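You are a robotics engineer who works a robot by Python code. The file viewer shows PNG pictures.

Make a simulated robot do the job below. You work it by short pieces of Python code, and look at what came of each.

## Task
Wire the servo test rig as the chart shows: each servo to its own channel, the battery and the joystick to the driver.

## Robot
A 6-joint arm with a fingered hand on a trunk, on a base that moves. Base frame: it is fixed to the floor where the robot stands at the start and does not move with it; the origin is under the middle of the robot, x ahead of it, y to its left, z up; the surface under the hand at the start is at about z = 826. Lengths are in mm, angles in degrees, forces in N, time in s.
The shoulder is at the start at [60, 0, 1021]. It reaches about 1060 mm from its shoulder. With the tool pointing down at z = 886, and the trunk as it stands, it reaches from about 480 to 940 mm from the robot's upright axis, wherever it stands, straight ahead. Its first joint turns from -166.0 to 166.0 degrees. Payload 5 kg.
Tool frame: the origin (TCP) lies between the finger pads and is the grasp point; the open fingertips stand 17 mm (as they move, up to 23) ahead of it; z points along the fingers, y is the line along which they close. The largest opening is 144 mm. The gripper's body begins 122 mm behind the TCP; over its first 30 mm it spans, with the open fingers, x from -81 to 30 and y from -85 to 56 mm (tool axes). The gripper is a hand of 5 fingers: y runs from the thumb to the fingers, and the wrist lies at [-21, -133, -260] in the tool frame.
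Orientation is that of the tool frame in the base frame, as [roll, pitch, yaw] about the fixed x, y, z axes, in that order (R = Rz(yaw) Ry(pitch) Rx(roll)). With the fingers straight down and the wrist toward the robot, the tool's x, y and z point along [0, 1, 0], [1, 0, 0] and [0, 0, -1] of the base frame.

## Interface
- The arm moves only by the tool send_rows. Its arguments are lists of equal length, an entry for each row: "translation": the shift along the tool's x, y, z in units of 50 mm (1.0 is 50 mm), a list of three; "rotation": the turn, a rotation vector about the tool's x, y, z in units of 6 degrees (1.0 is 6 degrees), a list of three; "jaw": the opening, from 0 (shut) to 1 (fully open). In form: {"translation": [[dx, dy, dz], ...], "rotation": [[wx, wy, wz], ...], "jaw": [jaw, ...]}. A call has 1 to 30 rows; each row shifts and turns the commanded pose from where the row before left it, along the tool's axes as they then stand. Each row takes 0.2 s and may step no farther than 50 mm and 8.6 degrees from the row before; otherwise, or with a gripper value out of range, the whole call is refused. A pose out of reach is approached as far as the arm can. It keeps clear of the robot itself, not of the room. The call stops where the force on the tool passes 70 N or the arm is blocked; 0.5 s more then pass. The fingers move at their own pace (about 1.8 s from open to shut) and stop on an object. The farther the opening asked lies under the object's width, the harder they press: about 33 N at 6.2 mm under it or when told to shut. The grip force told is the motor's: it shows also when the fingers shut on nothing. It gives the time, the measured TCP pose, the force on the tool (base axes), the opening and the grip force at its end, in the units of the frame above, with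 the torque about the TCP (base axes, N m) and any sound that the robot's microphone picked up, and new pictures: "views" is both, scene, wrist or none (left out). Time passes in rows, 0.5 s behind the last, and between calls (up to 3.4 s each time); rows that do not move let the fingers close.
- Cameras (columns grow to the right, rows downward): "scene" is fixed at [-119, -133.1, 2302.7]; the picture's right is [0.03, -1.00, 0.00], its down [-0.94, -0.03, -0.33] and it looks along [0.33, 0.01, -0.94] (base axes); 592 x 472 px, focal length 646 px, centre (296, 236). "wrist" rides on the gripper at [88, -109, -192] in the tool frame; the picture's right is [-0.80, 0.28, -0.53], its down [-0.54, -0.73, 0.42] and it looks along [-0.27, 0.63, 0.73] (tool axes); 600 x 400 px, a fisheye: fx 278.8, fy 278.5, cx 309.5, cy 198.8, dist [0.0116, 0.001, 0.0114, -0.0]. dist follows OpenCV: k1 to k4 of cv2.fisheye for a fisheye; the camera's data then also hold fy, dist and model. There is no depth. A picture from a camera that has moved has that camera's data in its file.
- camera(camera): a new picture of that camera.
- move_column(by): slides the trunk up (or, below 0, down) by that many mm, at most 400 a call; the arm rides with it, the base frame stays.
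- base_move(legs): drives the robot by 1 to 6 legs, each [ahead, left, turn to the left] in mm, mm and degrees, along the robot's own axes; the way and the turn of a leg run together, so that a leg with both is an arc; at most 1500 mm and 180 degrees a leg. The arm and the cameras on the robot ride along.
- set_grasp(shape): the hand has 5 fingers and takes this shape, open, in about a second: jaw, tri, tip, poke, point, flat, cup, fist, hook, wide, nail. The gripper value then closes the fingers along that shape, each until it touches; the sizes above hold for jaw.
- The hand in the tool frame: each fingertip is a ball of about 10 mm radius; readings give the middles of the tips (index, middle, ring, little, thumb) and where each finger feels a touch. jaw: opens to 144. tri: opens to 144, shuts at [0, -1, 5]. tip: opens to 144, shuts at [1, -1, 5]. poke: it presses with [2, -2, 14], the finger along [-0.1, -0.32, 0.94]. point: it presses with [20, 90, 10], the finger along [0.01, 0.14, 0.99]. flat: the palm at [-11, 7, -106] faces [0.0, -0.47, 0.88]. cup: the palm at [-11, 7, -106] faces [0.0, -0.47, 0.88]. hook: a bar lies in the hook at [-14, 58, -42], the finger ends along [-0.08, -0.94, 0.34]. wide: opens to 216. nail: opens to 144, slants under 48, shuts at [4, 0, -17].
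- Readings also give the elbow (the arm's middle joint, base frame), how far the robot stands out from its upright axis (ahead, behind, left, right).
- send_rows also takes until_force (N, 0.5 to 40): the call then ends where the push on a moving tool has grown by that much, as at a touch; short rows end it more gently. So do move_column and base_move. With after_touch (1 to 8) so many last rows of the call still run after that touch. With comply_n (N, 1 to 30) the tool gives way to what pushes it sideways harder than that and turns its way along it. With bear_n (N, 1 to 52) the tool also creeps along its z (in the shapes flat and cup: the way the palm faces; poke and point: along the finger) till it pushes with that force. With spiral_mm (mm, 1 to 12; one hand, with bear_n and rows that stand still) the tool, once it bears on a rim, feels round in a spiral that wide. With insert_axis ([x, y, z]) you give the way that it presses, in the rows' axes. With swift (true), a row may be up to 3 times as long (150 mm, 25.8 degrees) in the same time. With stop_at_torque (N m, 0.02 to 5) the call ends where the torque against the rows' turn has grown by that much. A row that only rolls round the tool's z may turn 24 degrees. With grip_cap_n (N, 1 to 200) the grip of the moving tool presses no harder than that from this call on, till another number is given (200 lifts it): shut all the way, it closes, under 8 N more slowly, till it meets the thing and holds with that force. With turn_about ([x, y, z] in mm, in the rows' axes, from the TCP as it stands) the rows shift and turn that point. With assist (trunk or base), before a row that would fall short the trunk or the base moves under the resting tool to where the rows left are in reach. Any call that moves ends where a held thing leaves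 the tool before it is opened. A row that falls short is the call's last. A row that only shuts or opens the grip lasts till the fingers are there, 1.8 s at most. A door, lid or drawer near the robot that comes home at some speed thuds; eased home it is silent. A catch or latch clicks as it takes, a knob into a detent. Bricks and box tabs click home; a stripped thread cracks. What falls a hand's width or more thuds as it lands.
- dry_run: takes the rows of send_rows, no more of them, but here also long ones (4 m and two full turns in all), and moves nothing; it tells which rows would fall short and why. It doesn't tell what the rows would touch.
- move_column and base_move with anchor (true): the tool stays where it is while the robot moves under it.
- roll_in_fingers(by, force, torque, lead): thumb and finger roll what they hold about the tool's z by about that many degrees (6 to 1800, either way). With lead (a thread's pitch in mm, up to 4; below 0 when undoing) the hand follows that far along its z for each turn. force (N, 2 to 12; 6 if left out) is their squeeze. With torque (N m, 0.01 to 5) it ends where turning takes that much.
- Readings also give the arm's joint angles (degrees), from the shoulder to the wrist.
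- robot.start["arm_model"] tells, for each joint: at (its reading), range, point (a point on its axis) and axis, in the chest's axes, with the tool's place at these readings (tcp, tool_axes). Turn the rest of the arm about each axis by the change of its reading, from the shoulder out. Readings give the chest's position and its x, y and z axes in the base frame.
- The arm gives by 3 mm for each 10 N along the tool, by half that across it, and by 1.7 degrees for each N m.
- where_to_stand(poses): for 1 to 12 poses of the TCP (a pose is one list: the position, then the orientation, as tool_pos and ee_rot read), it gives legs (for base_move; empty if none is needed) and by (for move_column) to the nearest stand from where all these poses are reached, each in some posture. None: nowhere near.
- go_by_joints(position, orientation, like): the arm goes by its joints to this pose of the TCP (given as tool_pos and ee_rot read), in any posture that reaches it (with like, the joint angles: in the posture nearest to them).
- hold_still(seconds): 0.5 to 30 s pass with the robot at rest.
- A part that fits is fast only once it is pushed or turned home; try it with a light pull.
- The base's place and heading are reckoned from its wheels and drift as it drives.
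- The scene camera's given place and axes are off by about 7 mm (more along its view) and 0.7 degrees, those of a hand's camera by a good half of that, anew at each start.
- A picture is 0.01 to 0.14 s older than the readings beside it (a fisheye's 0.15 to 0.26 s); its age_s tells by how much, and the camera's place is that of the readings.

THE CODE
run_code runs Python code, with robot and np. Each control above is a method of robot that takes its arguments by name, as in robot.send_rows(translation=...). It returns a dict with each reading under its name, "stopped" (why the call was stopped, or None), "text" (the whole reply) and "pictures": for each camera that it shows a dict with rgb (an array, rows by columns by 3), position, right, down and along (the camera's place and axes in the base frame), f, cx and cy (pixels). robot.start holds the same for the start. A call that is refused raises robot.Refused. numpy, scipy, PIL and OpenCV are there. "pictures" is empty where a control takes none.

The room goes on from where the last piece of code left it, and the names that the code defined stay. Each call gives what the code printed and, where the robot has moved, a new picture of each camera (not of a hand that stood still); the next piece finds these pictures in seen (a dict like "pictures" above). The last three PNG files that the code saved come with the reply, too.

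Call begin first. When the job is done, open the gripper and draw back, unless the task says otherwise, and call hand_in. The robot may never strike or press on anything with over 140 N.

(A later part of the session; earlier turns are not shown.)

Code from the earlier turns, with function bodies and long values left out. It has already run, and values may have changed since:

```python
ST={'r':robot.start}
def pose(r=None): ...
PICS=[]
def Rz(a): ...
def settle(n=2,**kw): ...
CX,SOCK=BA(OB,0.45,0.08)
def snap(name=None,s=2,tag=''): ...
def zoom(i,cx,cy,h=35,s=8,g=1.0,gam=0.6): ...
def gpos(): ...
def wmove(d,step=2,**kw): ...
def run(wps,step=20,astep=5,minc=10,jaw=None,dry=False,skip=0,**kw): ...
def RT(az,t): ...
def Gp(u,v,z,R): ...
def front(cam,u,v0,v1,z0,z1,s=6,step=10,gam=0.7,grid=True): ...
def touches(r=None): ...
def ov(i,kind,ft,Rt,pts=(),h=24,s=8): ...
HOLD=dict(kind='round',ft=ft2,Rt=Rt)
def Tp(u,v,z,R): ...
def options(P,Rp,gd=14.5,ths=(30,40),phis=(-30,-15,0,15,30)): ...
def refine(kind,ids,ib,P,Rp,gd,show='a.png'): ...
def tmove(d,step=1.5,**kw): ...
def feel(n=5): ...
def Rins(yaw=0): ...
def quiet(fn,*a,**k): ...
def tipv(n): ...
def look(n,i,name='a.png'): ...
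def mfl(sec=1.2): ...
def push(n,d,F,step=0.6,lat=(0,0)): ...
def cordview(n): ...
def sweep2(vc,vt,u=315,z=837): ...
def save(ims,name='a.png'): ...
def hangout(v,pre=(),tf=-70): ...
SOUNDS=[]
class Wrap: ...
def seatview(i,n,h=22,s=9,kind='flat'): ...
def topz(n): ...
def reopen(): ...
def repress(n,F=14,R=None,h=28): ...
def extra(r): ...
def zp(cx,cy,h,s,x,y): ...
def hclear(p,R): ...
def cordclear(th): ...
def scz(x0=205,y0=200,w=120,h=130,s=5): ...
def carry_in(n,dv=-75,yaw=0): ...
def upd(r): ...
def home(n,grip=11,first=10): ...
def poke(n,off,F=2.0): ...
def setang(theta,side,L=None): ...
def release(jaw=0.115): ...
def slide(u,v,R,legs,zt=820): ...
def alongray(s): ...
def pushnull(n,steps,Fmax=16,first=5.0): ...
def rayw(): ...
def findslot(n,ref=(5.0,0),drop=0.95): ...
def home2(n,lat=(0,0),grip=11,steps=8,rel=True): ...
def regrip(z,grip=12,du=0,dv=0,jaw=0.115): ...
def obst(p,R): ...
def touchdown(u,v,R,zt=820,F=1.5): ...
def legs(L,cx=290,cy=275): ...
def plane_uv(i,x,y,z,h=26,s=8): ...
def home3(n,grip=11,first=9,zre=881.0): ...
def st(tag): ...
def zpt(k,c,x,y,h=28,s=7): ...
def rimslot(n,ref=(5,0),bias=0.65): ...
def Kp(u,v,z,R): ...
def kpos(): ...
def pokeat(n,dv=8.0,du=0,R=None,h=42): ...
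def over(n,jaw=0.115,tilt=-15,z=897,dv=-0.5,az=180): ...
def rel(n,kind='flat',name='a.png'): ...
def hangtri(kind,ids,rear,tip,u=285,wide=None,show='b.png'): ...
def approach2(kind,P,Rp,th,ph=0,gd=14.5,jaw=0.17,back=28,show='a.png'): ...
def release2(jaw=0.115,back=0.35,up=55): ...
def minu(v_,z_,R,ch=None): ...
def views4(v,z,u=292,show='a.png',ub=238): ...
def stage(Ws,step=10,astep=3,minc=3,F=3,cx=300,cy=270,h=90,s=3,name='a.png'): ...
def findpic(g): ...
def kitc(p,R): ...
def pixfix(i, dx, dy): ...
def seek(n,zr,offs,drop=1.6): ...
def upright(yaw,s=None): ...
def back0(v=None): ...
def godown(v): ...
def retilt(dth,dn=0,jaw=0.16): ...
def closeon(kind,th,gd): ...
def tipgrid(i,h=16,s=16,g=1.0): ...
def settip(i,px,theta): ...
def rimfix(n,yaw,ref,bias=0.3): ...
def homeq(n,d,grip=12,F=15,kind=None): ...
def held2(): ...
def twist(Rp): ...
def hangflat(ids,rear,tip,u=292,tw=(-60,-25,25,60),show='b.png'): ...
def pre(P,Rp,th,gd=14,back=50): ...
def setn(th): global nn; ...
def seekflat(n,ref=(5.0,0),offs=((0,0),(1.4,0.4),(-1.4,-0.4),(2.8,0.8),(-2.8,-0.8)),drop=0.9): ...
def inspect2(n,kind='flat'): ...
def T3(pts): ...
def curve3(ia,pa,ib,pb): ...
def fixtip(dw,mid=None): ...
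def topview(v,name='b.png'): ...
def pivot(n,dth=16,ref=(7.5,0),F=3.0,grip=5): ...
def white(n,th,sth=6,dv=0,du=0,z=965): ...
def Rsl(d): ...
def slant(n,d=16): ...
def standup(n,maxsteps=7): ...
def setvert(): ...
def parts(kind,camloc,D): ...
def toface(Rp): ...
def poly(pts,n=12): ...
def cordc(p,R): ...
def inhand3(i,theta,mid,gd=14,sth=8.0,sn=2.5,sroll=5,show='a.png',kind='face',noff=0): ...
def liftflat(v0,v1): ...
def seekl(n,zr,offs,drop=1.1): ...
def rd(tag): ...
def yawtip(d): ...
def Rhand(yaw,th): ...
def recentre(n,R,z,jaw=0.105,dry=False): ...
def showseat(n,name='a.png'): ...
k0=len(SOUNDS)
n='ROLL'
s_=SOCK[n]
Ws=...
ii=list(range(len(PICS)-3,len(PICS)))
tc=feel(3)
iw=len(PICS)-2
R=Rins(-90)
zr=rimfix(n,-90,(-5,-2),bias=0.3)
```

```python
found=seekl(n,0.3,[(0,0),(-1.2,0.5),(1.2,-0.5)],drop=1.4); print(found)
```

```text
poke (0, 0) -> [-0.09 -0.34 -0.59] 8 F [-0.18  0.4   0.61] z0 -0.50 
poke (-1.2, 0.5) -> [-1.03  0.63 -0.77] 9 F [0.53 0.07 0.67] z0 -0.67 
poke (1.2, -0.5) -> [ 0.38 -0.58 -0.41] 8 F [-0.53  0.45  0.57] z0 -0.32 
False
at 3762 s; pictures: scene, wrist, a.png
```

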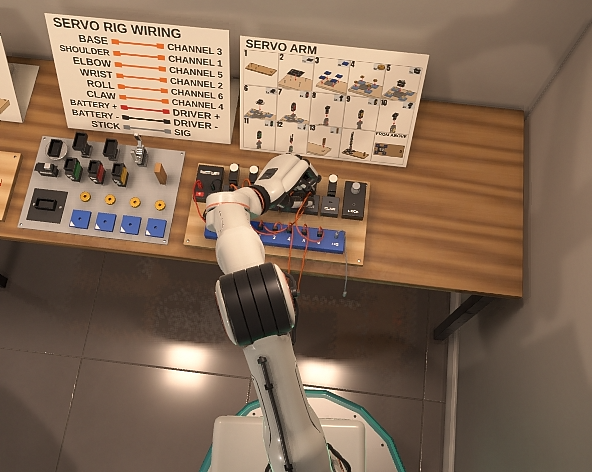

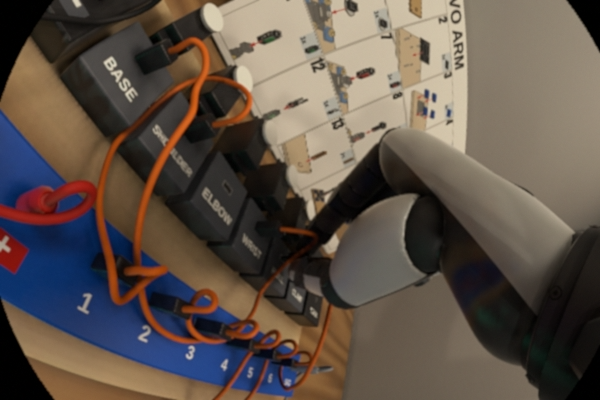

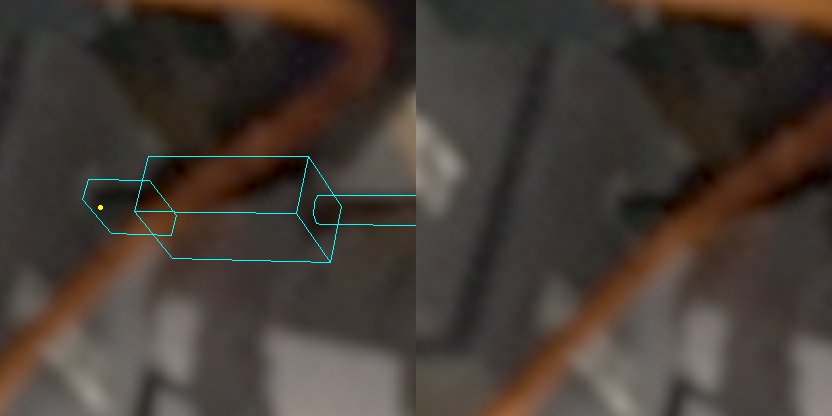

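```python
found=seekl(n,0.3,[(-0.4,1.9),(-0.4,3.2),(-0.4,-2.0)],drop=1.6); print(found)
```

```text
poke (-0.4, 1.9) -> [-0.49  1.92 -0.36] 8 F [0.4  0.27 0.5 ] z0 -0.29 
poke (-0.4, 3.2) -> [-0.93  2.94  0.13] 7 F [ 0.46 -0.07  0.44] z0 0.20 
poke (-0.4, -2.0) -> [-0.61 -2.26 -0.03] 9 F [-0.14 -0.17  0.54] z0 0.05 
False
at 3778 s; pictures: scene, wrist, a.png
```

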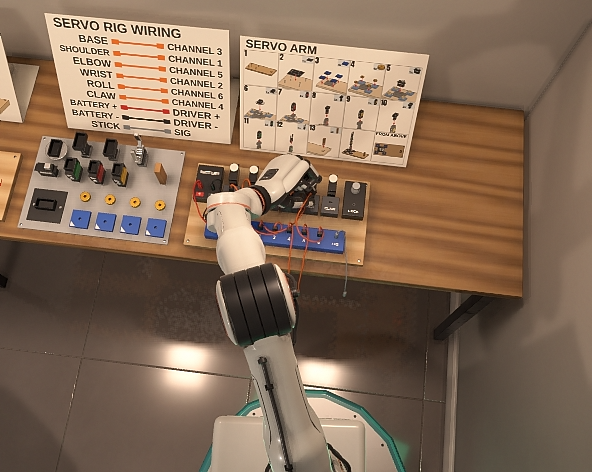

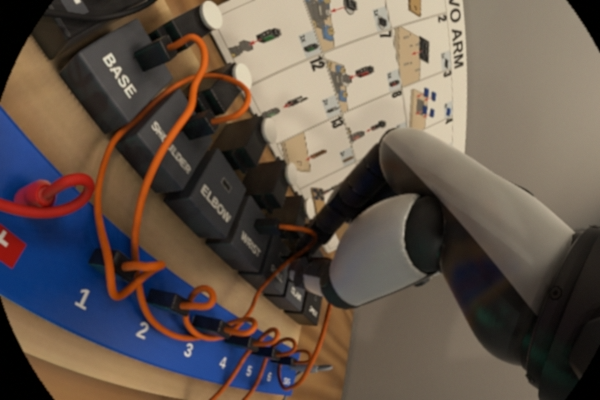

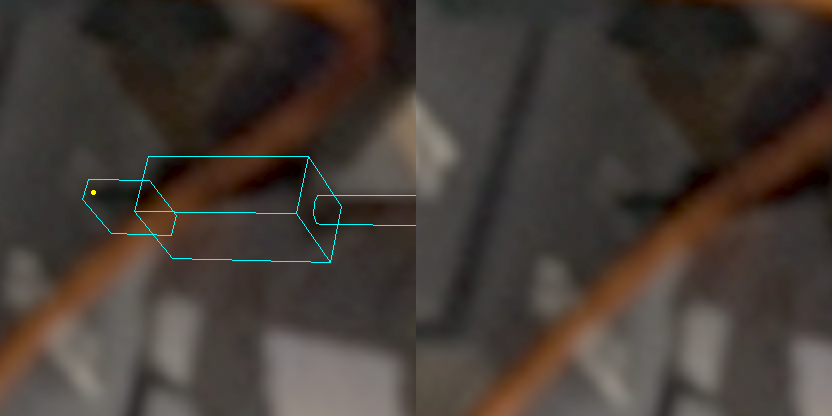

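```python
t,f,i=poke(n,(-0.3,0.4)); t,f,i=push(n,3,3.5); look(n,i)
```

```text
poke (-0.3, 0.4) -> [ 0.51  0.1  -0.86] 9 F [-0.49  0.45  0.6 ] z0 -0.77 
push 3 3.5 -> [ 0.5   0.91 -1.27] 9 F [-0.41  0.13  1.43] stop [0.1, 3.3, 4.9] [-0.2, -4.5, 4.7]
at 3787 s; pictures: scene, wrist, a.png
```

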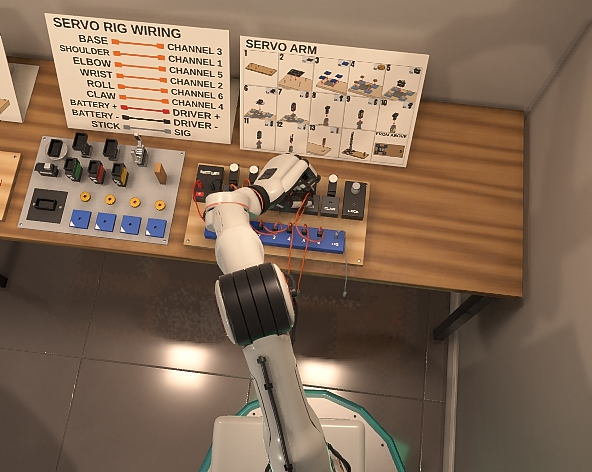

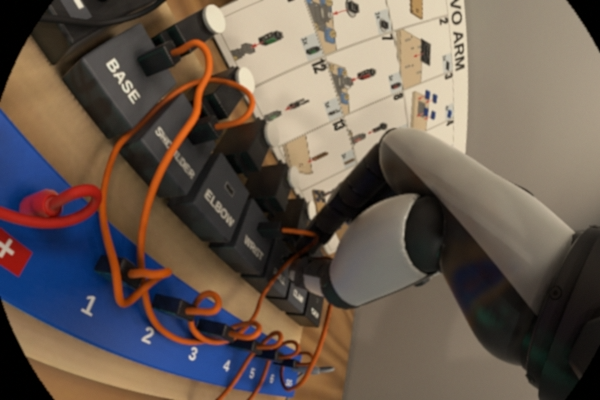

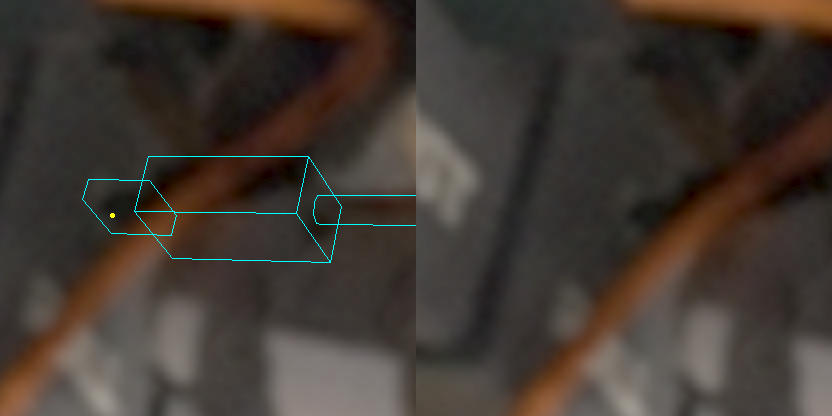

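```python
ia=i; quiet(wmove,[-0.7,-0.3,0],step=0.7); settle(2,jaw=0,grip_cap_n=9); ib=snap(); print(tipv(n)[0],mfl(0.5))
t,f,i=push(n,3.5,6)
save([zoom(j,292,256,24,10,g=2.2) for j in (ia,ib,i)])
```

```text
[-0.31  0.6  -1.01] [ 0.86 -0.22  0.66]
push 3.5 6 -> [ 0.01  0.74 -1.68] 9 F [0.38 0.16 1.65] stop [1.3, 3.6, 4.9] [-0.7, -4.4, 3.9]
at 3791 s; pictures: scene, wrist, a.png
```

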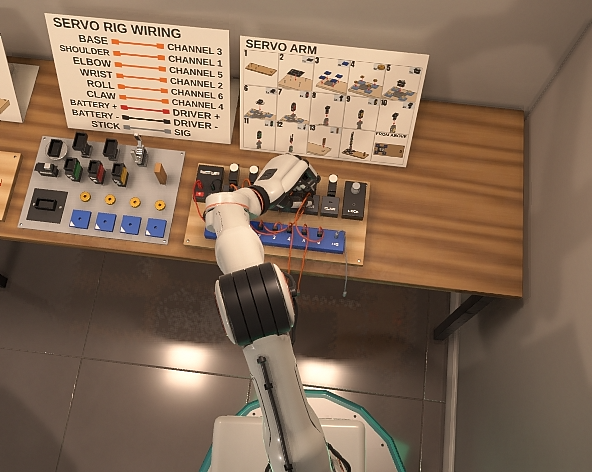

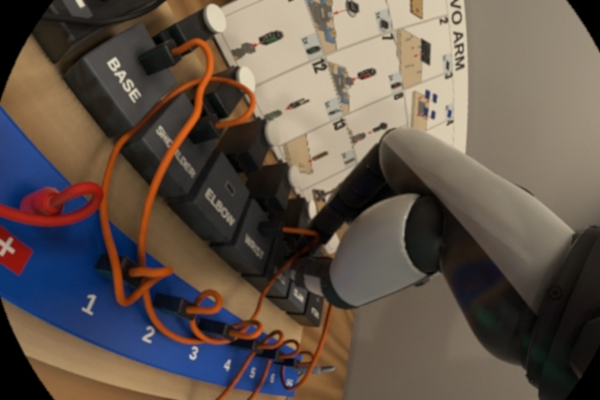

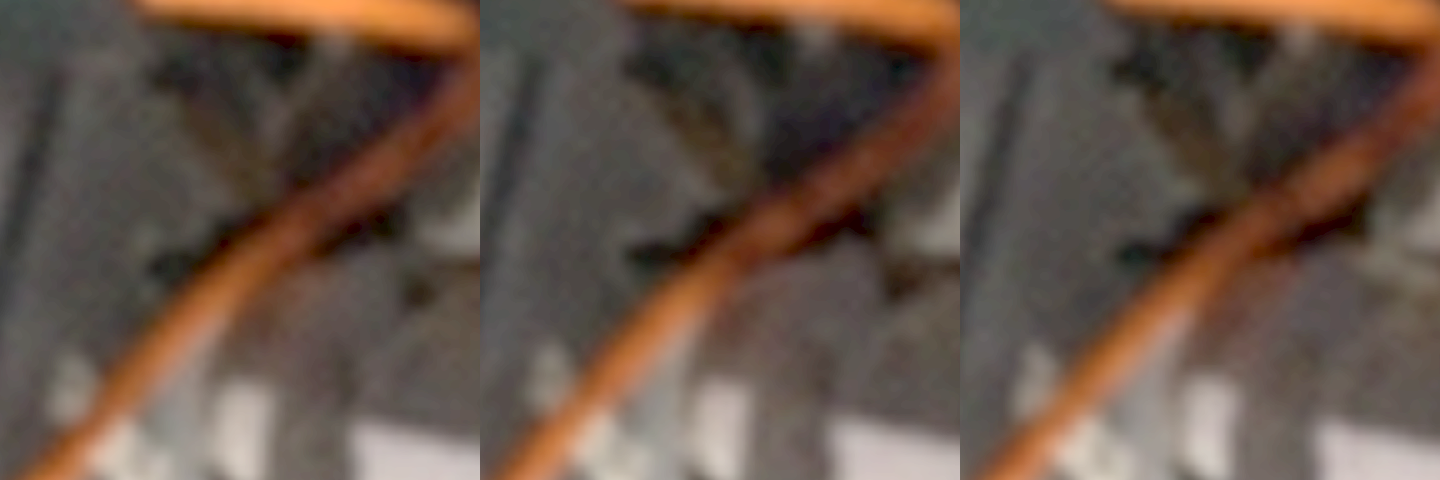

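```python
ia=i; settle(2,jaw=0,grip_cap_n=11); t,f,i=push(n,6,9,lat=(0.2,-0.2)); print(ST['r']['text'][:300], SOUNDS[k0:])
save([zoom(j,292,256,24,10,g=2.2) for j in (ia,i)])
```

```text
push 6 9 -> [ 0.88  1.   -4.42] 8 F [0.64 1.05 7.32] free [-0.2, 3.9, 5.0] [0.4, -4.3, 5.2]
time_s: 3794.4
tool_pos: [465.6, -137.7, 885.1]
ee_rot: [173.4, 37.5, 77.5]
contact_force: [0.3, 1.3, 7.9]
mean force: [0.73, 0.99, 7.32]
moment: [0.01, -0.01, 0.0]
width: 2.1
gripper_force: 10.5
shape: tip
fingertips: [[1.9, 10.8, 4.9], [-12.7, -3.2, -82.7], [-35.5, -6.5, -92.9], [-51.4, -7.6, -100 []
at 3794 s; pictures: scene, wrist, a.png
```

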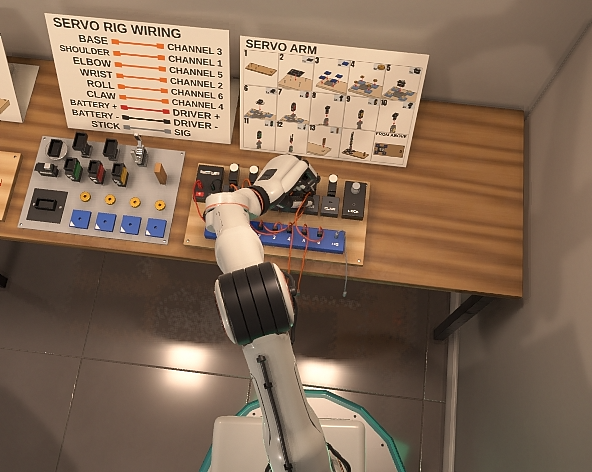

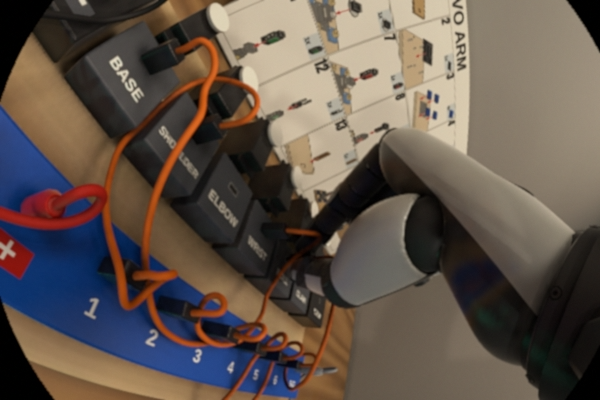

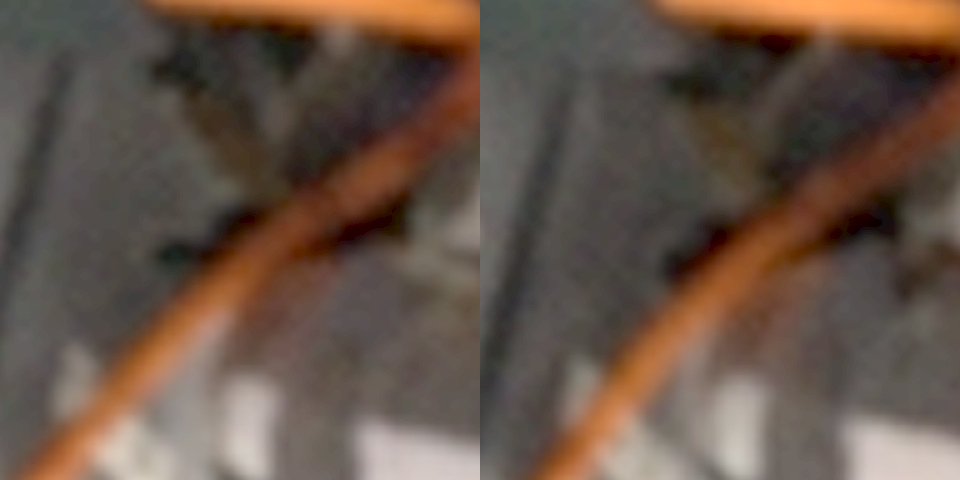

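```python
ia=i; r=wmove([0.2,0.2,-7],step=1.75,until_force=9); f=st('push'); t,i,k=tipv(n); print(t,SOUNDS[k0:])
save([zoom(j,292,256,24,10,g=2.2) for j in (ia,i)])
```

```text
>> heard: snap
push [476.09 -96.69 876.63] [-2.67  0.97 13.41] [1.8, 6.5, 7.6] [0.2, -5.9, 6.8] [(3795.7, 'heard: snap')]
[ 1.01  1.04 -9.03] [(3795.7, 'heard: snap')]
at 3796 s; pictures: scene, wrist, a.png
```

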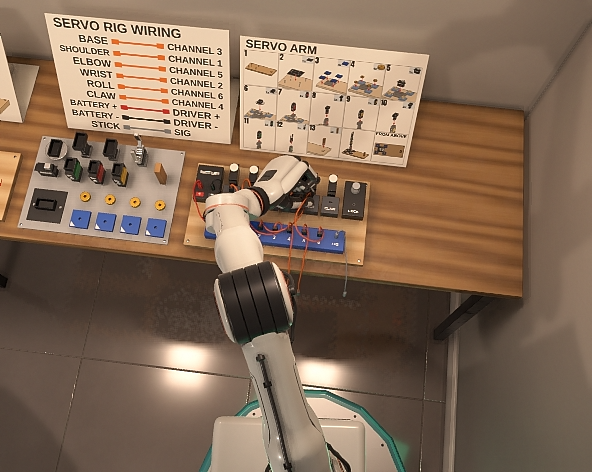

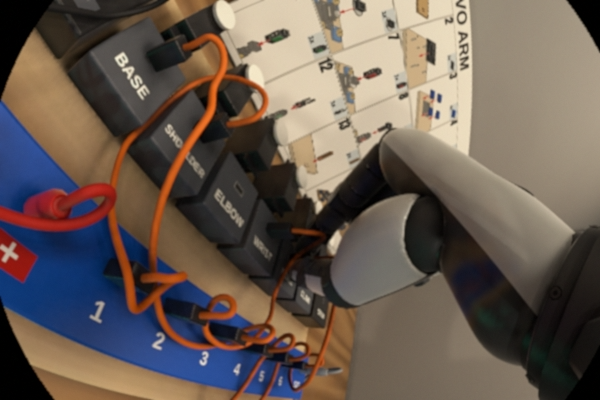

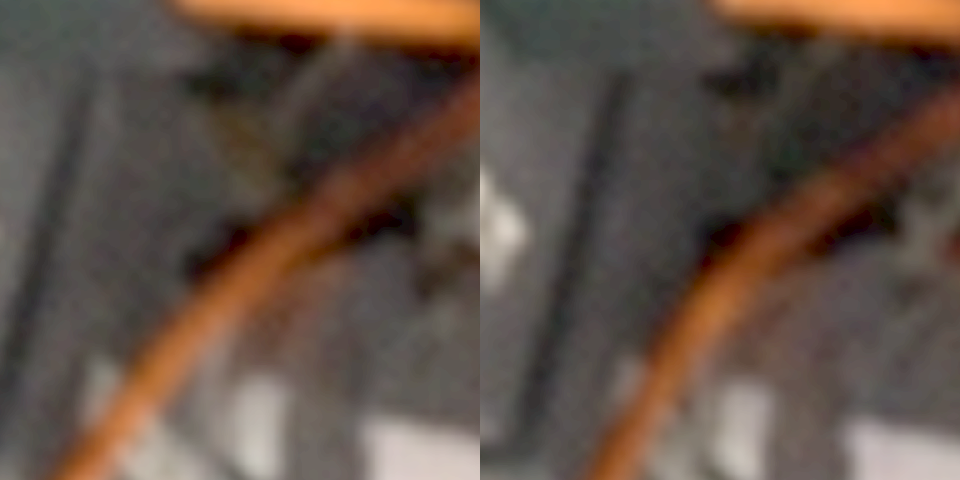

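```python
k0=len(SOUNDS)
ok=release2(jaw=0.10,back=0.3,up=55); print(ok,gpos(),SOUNDS[k0:],touches()); i=snap(); save([zoom(i,290,260,90,4)],'a.png')
if ok: back0(-100); i=topview(-110,'b.png'); print(SOUNDS[k0:])
```

```text
True [471.91 -82.09 932.62] [] None
[]
at 3815 s; pictures: scene, wrist, a.png, b.png
```

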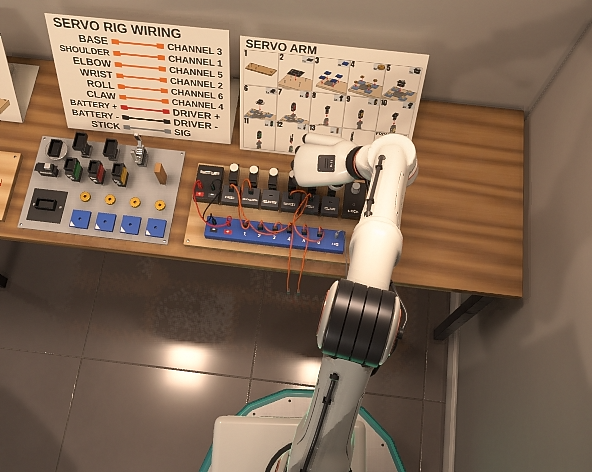

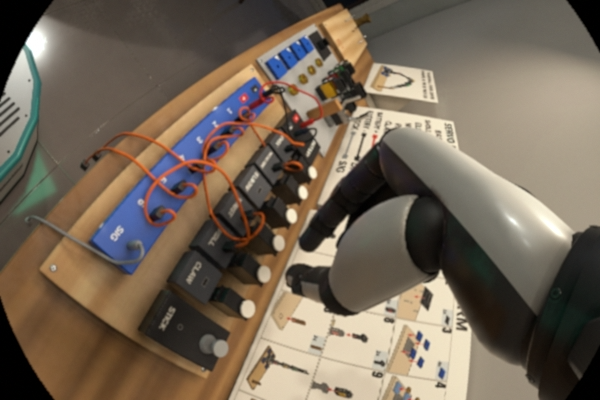

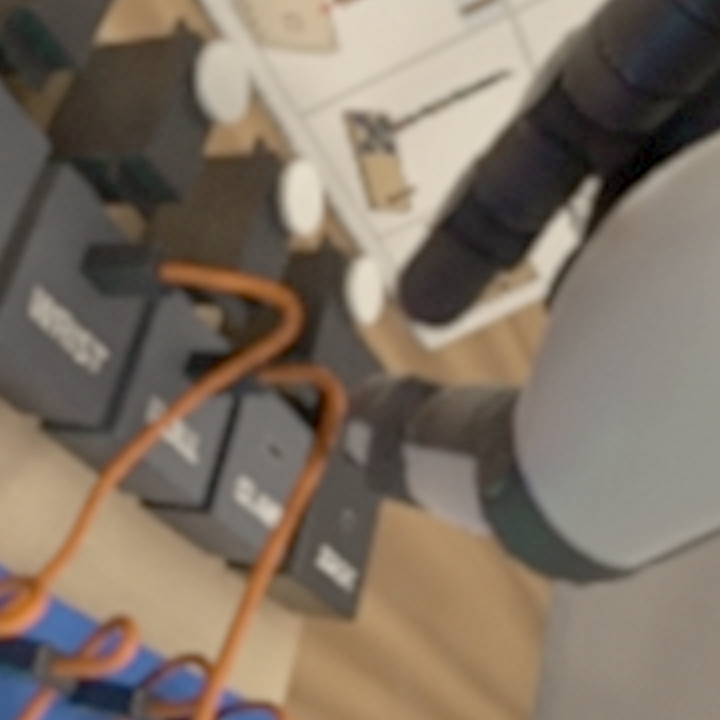

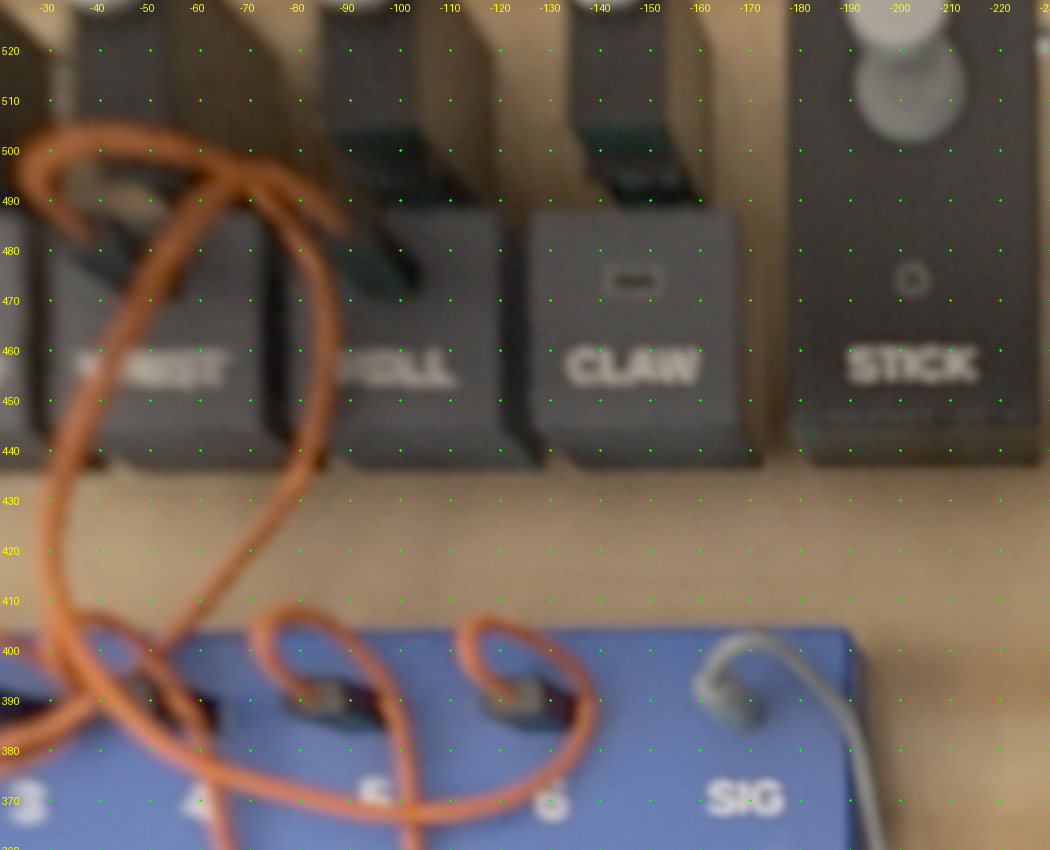

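```python
s_=SOCK['CLAW']
for th in (30,38,48):
    print(th); run([Gp(420,-170,970,RT(180,-48)),Gp(450,-170,965,Rz(30)@RT(180,-50)),Gp(470,-155,960,Rz(60)@RT(180,-50)),Gp(s_[0],s_[1],940,Rhand(90,th)),Gp(s_[0],s_[1],876,Rhand(90,th))],dry=True)
print([ (j['range']) for j in robot.start['arm_model']['joints']] if 'joints' in robot.start['arm_model'] else robot.start['arm_model'])
```

```text
30
32 E 20.2 dq 12.0 {'table': (45, 1, 31), 'rwall': (185, 18, 16), 'bwall': (134, 18, 27), 'chart': (82, 18, 31), 'rig': (-10, 1, 31), 'kit': (284, 10, 0)}
[[  14.   34.   93. -110.  -63.   55.]
 [  22.   22.  122.  -80.  -56.    3.]
 [  28.   30.  112.  -86.  -73.    1.]
 [  27.   43.   90.  -94.  -96.   11.]
 [  23.   59.   61.  -94. -124.   27.]
 [  16.   75.   28.  -76. -164.   66.]
 [  13.   81.   22.  -83. -164.   64.]] [  13.   84.   20.  -83. -164.   64.]
38
31 E 24.6 dq 13.0 {'table': (45, 1, 30), 'rwall': (185, 18, 16), 'bwall': (134, 18, 26), 'chart': (72, 18, 30), 'rig': (-10, 1, 30), 'kit': (284, 10, 0)}
[[  14.   34.   93. -110.  -63.   55.]
 [  22.   22.  122.  -80.  -56.    3.]
 [  28.   30.  112.  -86.  -73.    1.]
 [  27.   43.   90.  -94.  -96.   11.]
 [  23.   60.   60.  -92. -125.   28.]
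 [  16.   75.   30.  -75. -164.   61.]
 [  15.   84.   21.  -78. -164.   59.]] [  15.   84.   21.  -78. -164.   59.]
48
31 E 31.7 dq 18.0 {'table': (45, 1, 30), 'rwall': (185, 18, 16), 'bwall': (134, 18, 26), 'chart': (56, 18, 30), 'rig': (-10, 1, 30), 'kit': (284, 10, 0)}
[[  14.   34.   93. -110.  -63.   55.]
 [  22.   22.  122.  -80.  -56.    3.]
 [  28.   30.  112.  -86.  -73.    1.]
 [  27.   43.   90.  -94.  -96.   11.]
 [  23.   60.   59.  -91. -127.   27.]
 [  19.   76.   32.  -70. -164.   56.]
 [  18.   85.   24.  -73. -164.   53.]] [  18.   85.   24.  -73. -164.   53.]
{'at': [-42.07, -16.68, 0.0, 117.0, -46.99, 63.68, 36.94], 'range': [[-164.0, 164.0], [-84.0, 118.0], [0.0, 0.0], [2.0, 147.0], [-164.0, 164.0], [-164.0, 164.0], [-172.0, 172.0]], 'point': [[59.8, -0.7, -171.4], [59.8, -0.9, 0.3], [37.1, -21.4, 101.9], [12.2, -44.1, 350.3], [113.2, 47.2, 365.4], [317.0, 231.1, 315.6], [359.1, 231.2, 259.7]], 'axis': [[0.0002, 0.0008, -1.0], [-0.6701, 0.7423, 0.0005], [0.0, 0.0, 0.0], [-0.6701, 0.7423, 0.0005], [0.7303, 0.6594, -0.1784], [-0.1146, 0.6928, -0.712], [0.6019, 0.0008, -0.7985]], 'slides': [False, False, False, False, False, False, False], 'tcp': [450.4, 252.7, 55.4], 'tool_axes': [[-0.0001, 1.0, 0.0009], [1.0, 0.0001, 0.0002], [0.0002, 0.0009, -1.0]]}
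at 3815 s; pictures: none, as the robot has not moved
```

```python
godown(-20); ids=views4(-88,692,u=284); save([front(i,284,-115,-45,655,735) for i in ids],'a.png'); print(ids)
```

```text
[1096, 1097, 1098]
at 3825 s; pictures: scene, wrist, a.png
```

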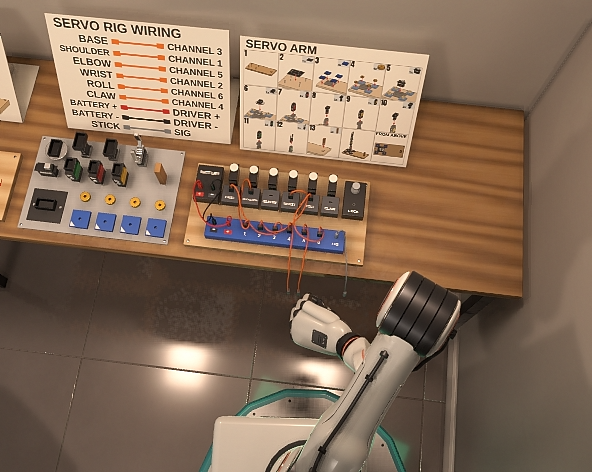

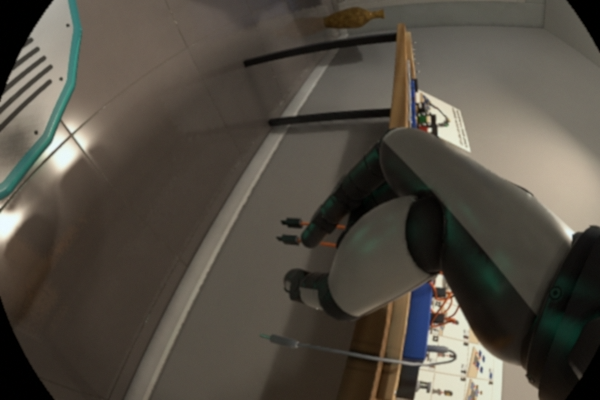

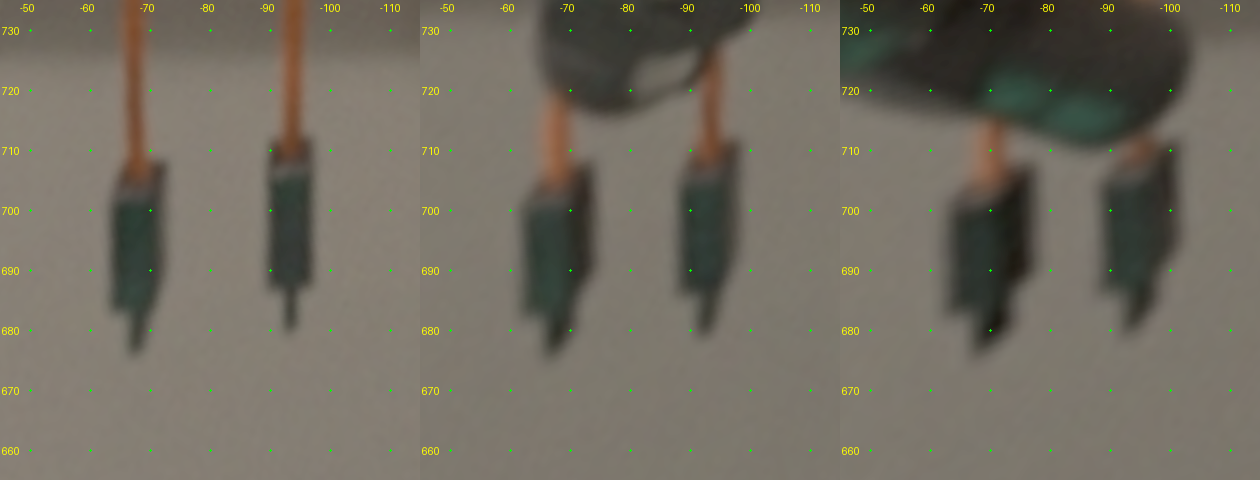

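```python
P4,Rp4=hangflat(ids,[(-68,705.3),(-68,705),(-70.3,704.7)],[(-67.7,678),(-68,678),(-70,677.5)],u=284,tw=(-80,80),show='a.png')
P,Rp=hangflat(ids,[(-93.5,709),(-93.2,708.7),(-95.3,708.5)],[(-93.3,682),(-93,681.5),(-94.7,681)],u=284,tw=(-80,80))
Rf=toface(Rp); options(P,Rf,gd=13.5,ths=(40,44,48,52),phis=(-10,0,10))
```

```text
rear [288.43 -66.54 702.49] [0.5, 0.6, 0.4] tip [288.56 -66.27 674.73] [0.3, 0.5, 0.3] len 27.8
-80 front [288.45 -67.07 683.6 ] axis [ 0.02 -0.   -1.  ] wide [1.   0.03 0.02] twist -88 err 5.55
80 front [288.46 -67.06 683.6 ] axis [ 0.02 -0.   -1.  ] wide [-1.   -0.03 -0.02] twist -88 err 5.55
rear [287.32 -92.68 706.9 ] [0.5, 0.7, 0.4] tip [286.8  -92.58 679.64] [0.6, 0.6, 0.5] len 27.3
-80 front [287.2  -93.03 688.39] axis [ 0.03  0.01 -1.  ] wide [1.   0.08 0.03] twist -85 err 5.37
80 front [287.48 -92.83 688.34] axis [ 0.04  0.01 -1.  ] wide [-0.99 -0.13 -0.04] twist -83 err 5.48
40 -10 z [ 0.63  0.23 -0.74] q [ 25.  61. 122. -64. -68. -36.] e 0 0 (20, 14) (294, 18)
40 0 z [ 0.66  0.13 -0.74] q [ 23.  61. 127. -48. -72. -40.] e 0 0 (16, 14) (312, 21)
40 10 z [ 0.67  0.01 -0.74] q [ 19.  62. 131. -31. -77. -41.] e 0 0 (12, 14) (333, 21)
44 -10 z [ 0.68  0.25 -0.69] q [ 26.  63. 122. -61. -72. -41.] e 0 0 (27, 14) (291, 18)
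44 0 z [ 0.71  0.13 -0.69] q [ 24.  63. 127. -45. -76. -45.] e 0 0 (23, 14) (305, 21)
44 10 z [ 0.72  0.01 -0.69] q [ 19.  64. 131. -28. -83. -45.] e 0 0 (19, 12) (329, 21)
48 -10 z [ 0.72  0.26 -0.64] q [ 27.  65. 122. -59. -76. -45.] e 0 0 (34, 14) (284, 21)
48 0 z [ 0.76  0.13 -0.64] q [ 25.  66. 127. -42. -81. -48.] e 0 0 (30, 14) (298, 21)
48 10 z [ 0.77  0.   -0.64] q [ 20.  67. 131. -24. -89. -47.] e 0 0 (24, 12) (326, 21)
52 -10 z [ 0.76  0.27 -0.59] q [ 29.  68. 122. -57. -80. -49.] e 0 0 (41, 15) (275, 21)
52 0 z [ 0.8   0.14 -0.59] q [ 26.  69. 127. -40. -85. -52.] e 0 0 (36, 12) (291, 21)
52 10 z [ 0.81 -0.   -0.59] q [ 20.  70. 130. -22. -94. -50.] e 0 0 (29, 12) (322, 21)
at 3825 s; pictures: a.png, b.png
```

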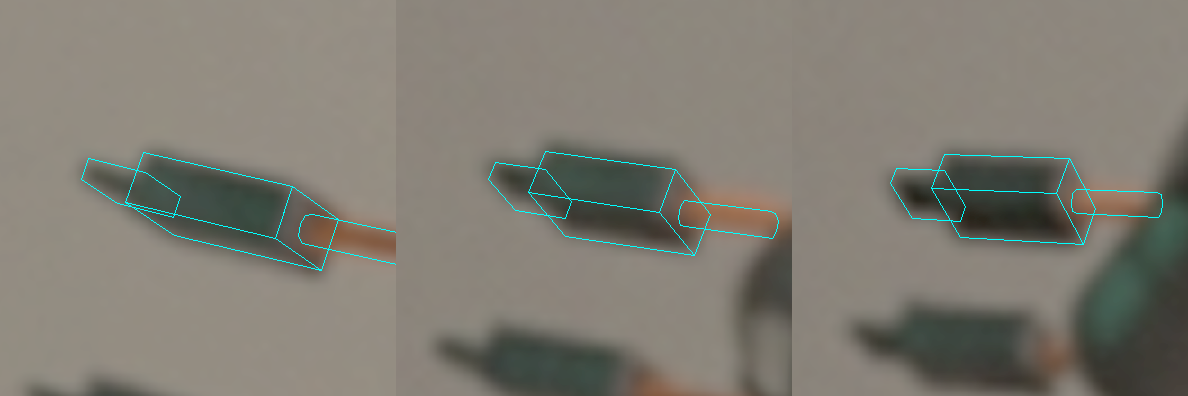

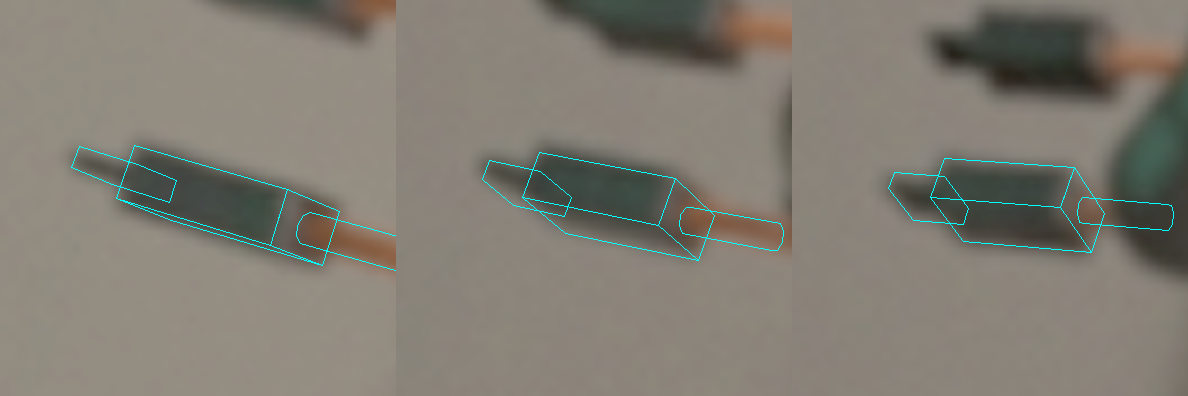

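```python
TH=42; setn(TH); pre(P,Rf,TH); ia,ib=approach2('face',P,Rf,TH,gd=13.5,jaw=0.13,show='b.png'); P2,Rp2,ft,Rt,off=refine('face',ids,ib,P,Rf,13.5)
```

```text
off [ 0.49 -0.65 -0.98] None
front [286.75 -92.72 688.33] axis [ 0.04  0.02 -1.  ] wide [-0.19  0.98  0.01] err 5.9
grip point off [ 0.7   0.02 -0.91] axis [ 0.69 -0.13  0.72] wide [ 0.2   0.98 -0.01] err 7.0
at 3832 s; pictures: scene, wrist, b.png, a.png
```

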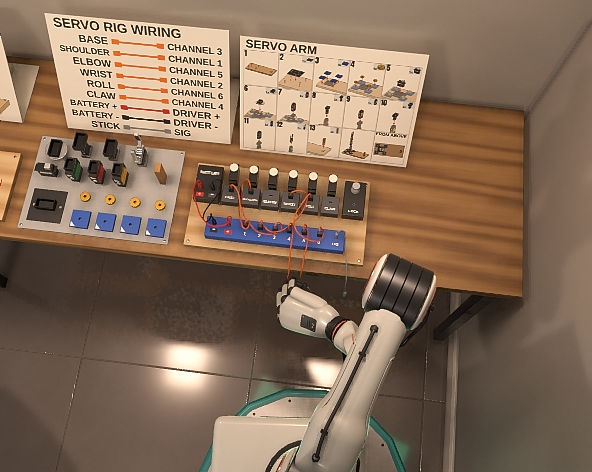

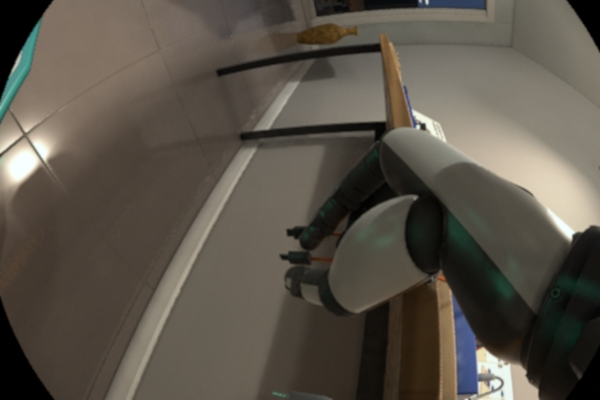

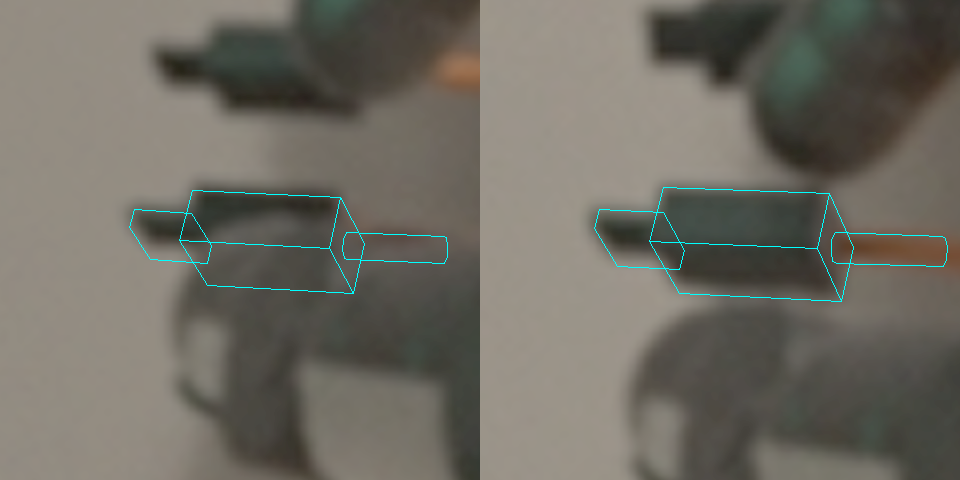

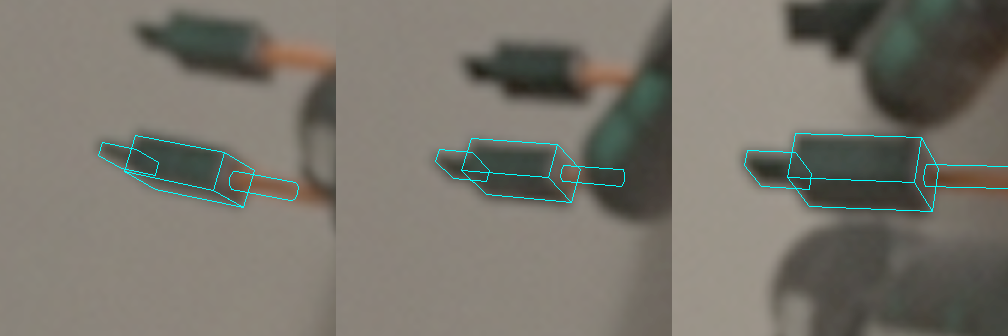

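```python
tmove(off*0.8); settle(3); ib=snap(); settle(6,jaw=0,grip_cap_n=7); tc=feel(4); i=snap()
inhand3(i,43,tc[0].mean(0),gd=13.5,sth=5,sn=1.5,show=None); save([zoom(ib,297,255,28,9,g=1.3),ov(i,'face',HOLD['ft'],HOLD['Rt'],h=28,s=9),zoom(i,297,255,28,9,g=1.3)])
```

```text
touch [ 1.07  4.05  5.67  1.23 -3.8   4.67] tips [  2.2  10.7   5.7   0.1 -13.1   4. ] rel [-1.13 -6.65 -0.03  1.12  9.3   0.67] w 3.6 g 6.7
in hand: theta 47.2 side -7.2 gd 13.2 noff -0.7 roll -4.3 tip [16.76 -2.49 18.68] err 10.4
at 3837 s; pictures: scene, wrist, a.png
```

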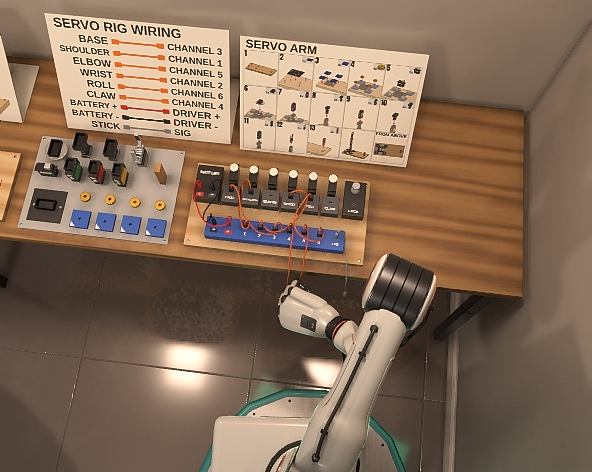

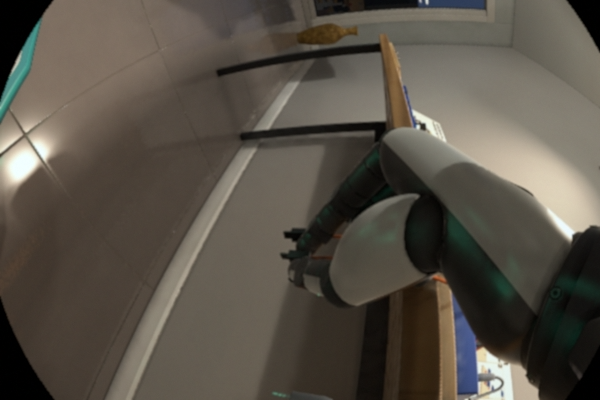

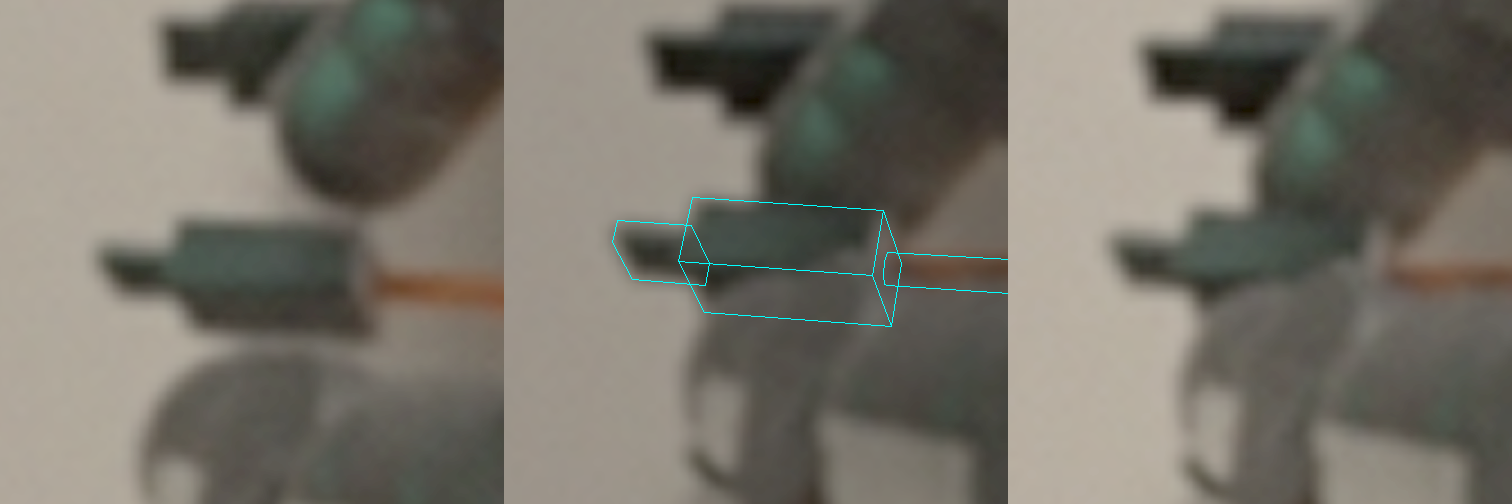

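```python
k0=len(SOUNDS); g=gpos(); R=pose()[1]
ok=stage([[Gp(g[0]-25,g[1]-3,g[2]+6,R),Gp(255,-88,750,RT(180,-42))],[Gp(255,-45,800,RT(180,-33)),Gp(262,-5,860,RT(180,-27))],[Gp(286,10,915,RT(180,-29)),Gp(325,10,955,RT(180,-35))]],name='b.png',h=140,s=2,cx=300,cy=260)
ii=list(range(len(PICS)-3,len(PICS))); save([zoom(j,297,260,24,9,g=1.2) for j in ii],'a.png'); print(SOUNDS[k0:])
```

```text
[256. -87. 749.] [ 0.1 -0.1  1. ] None
[261.  -5. 859.] [-0.9  0.2 -0.2] None
[325.  10. 957.] [-0.   0.2 -0.5] None
[]
at 3853 s; pictures: scene, wrist, b.png, a.png
```

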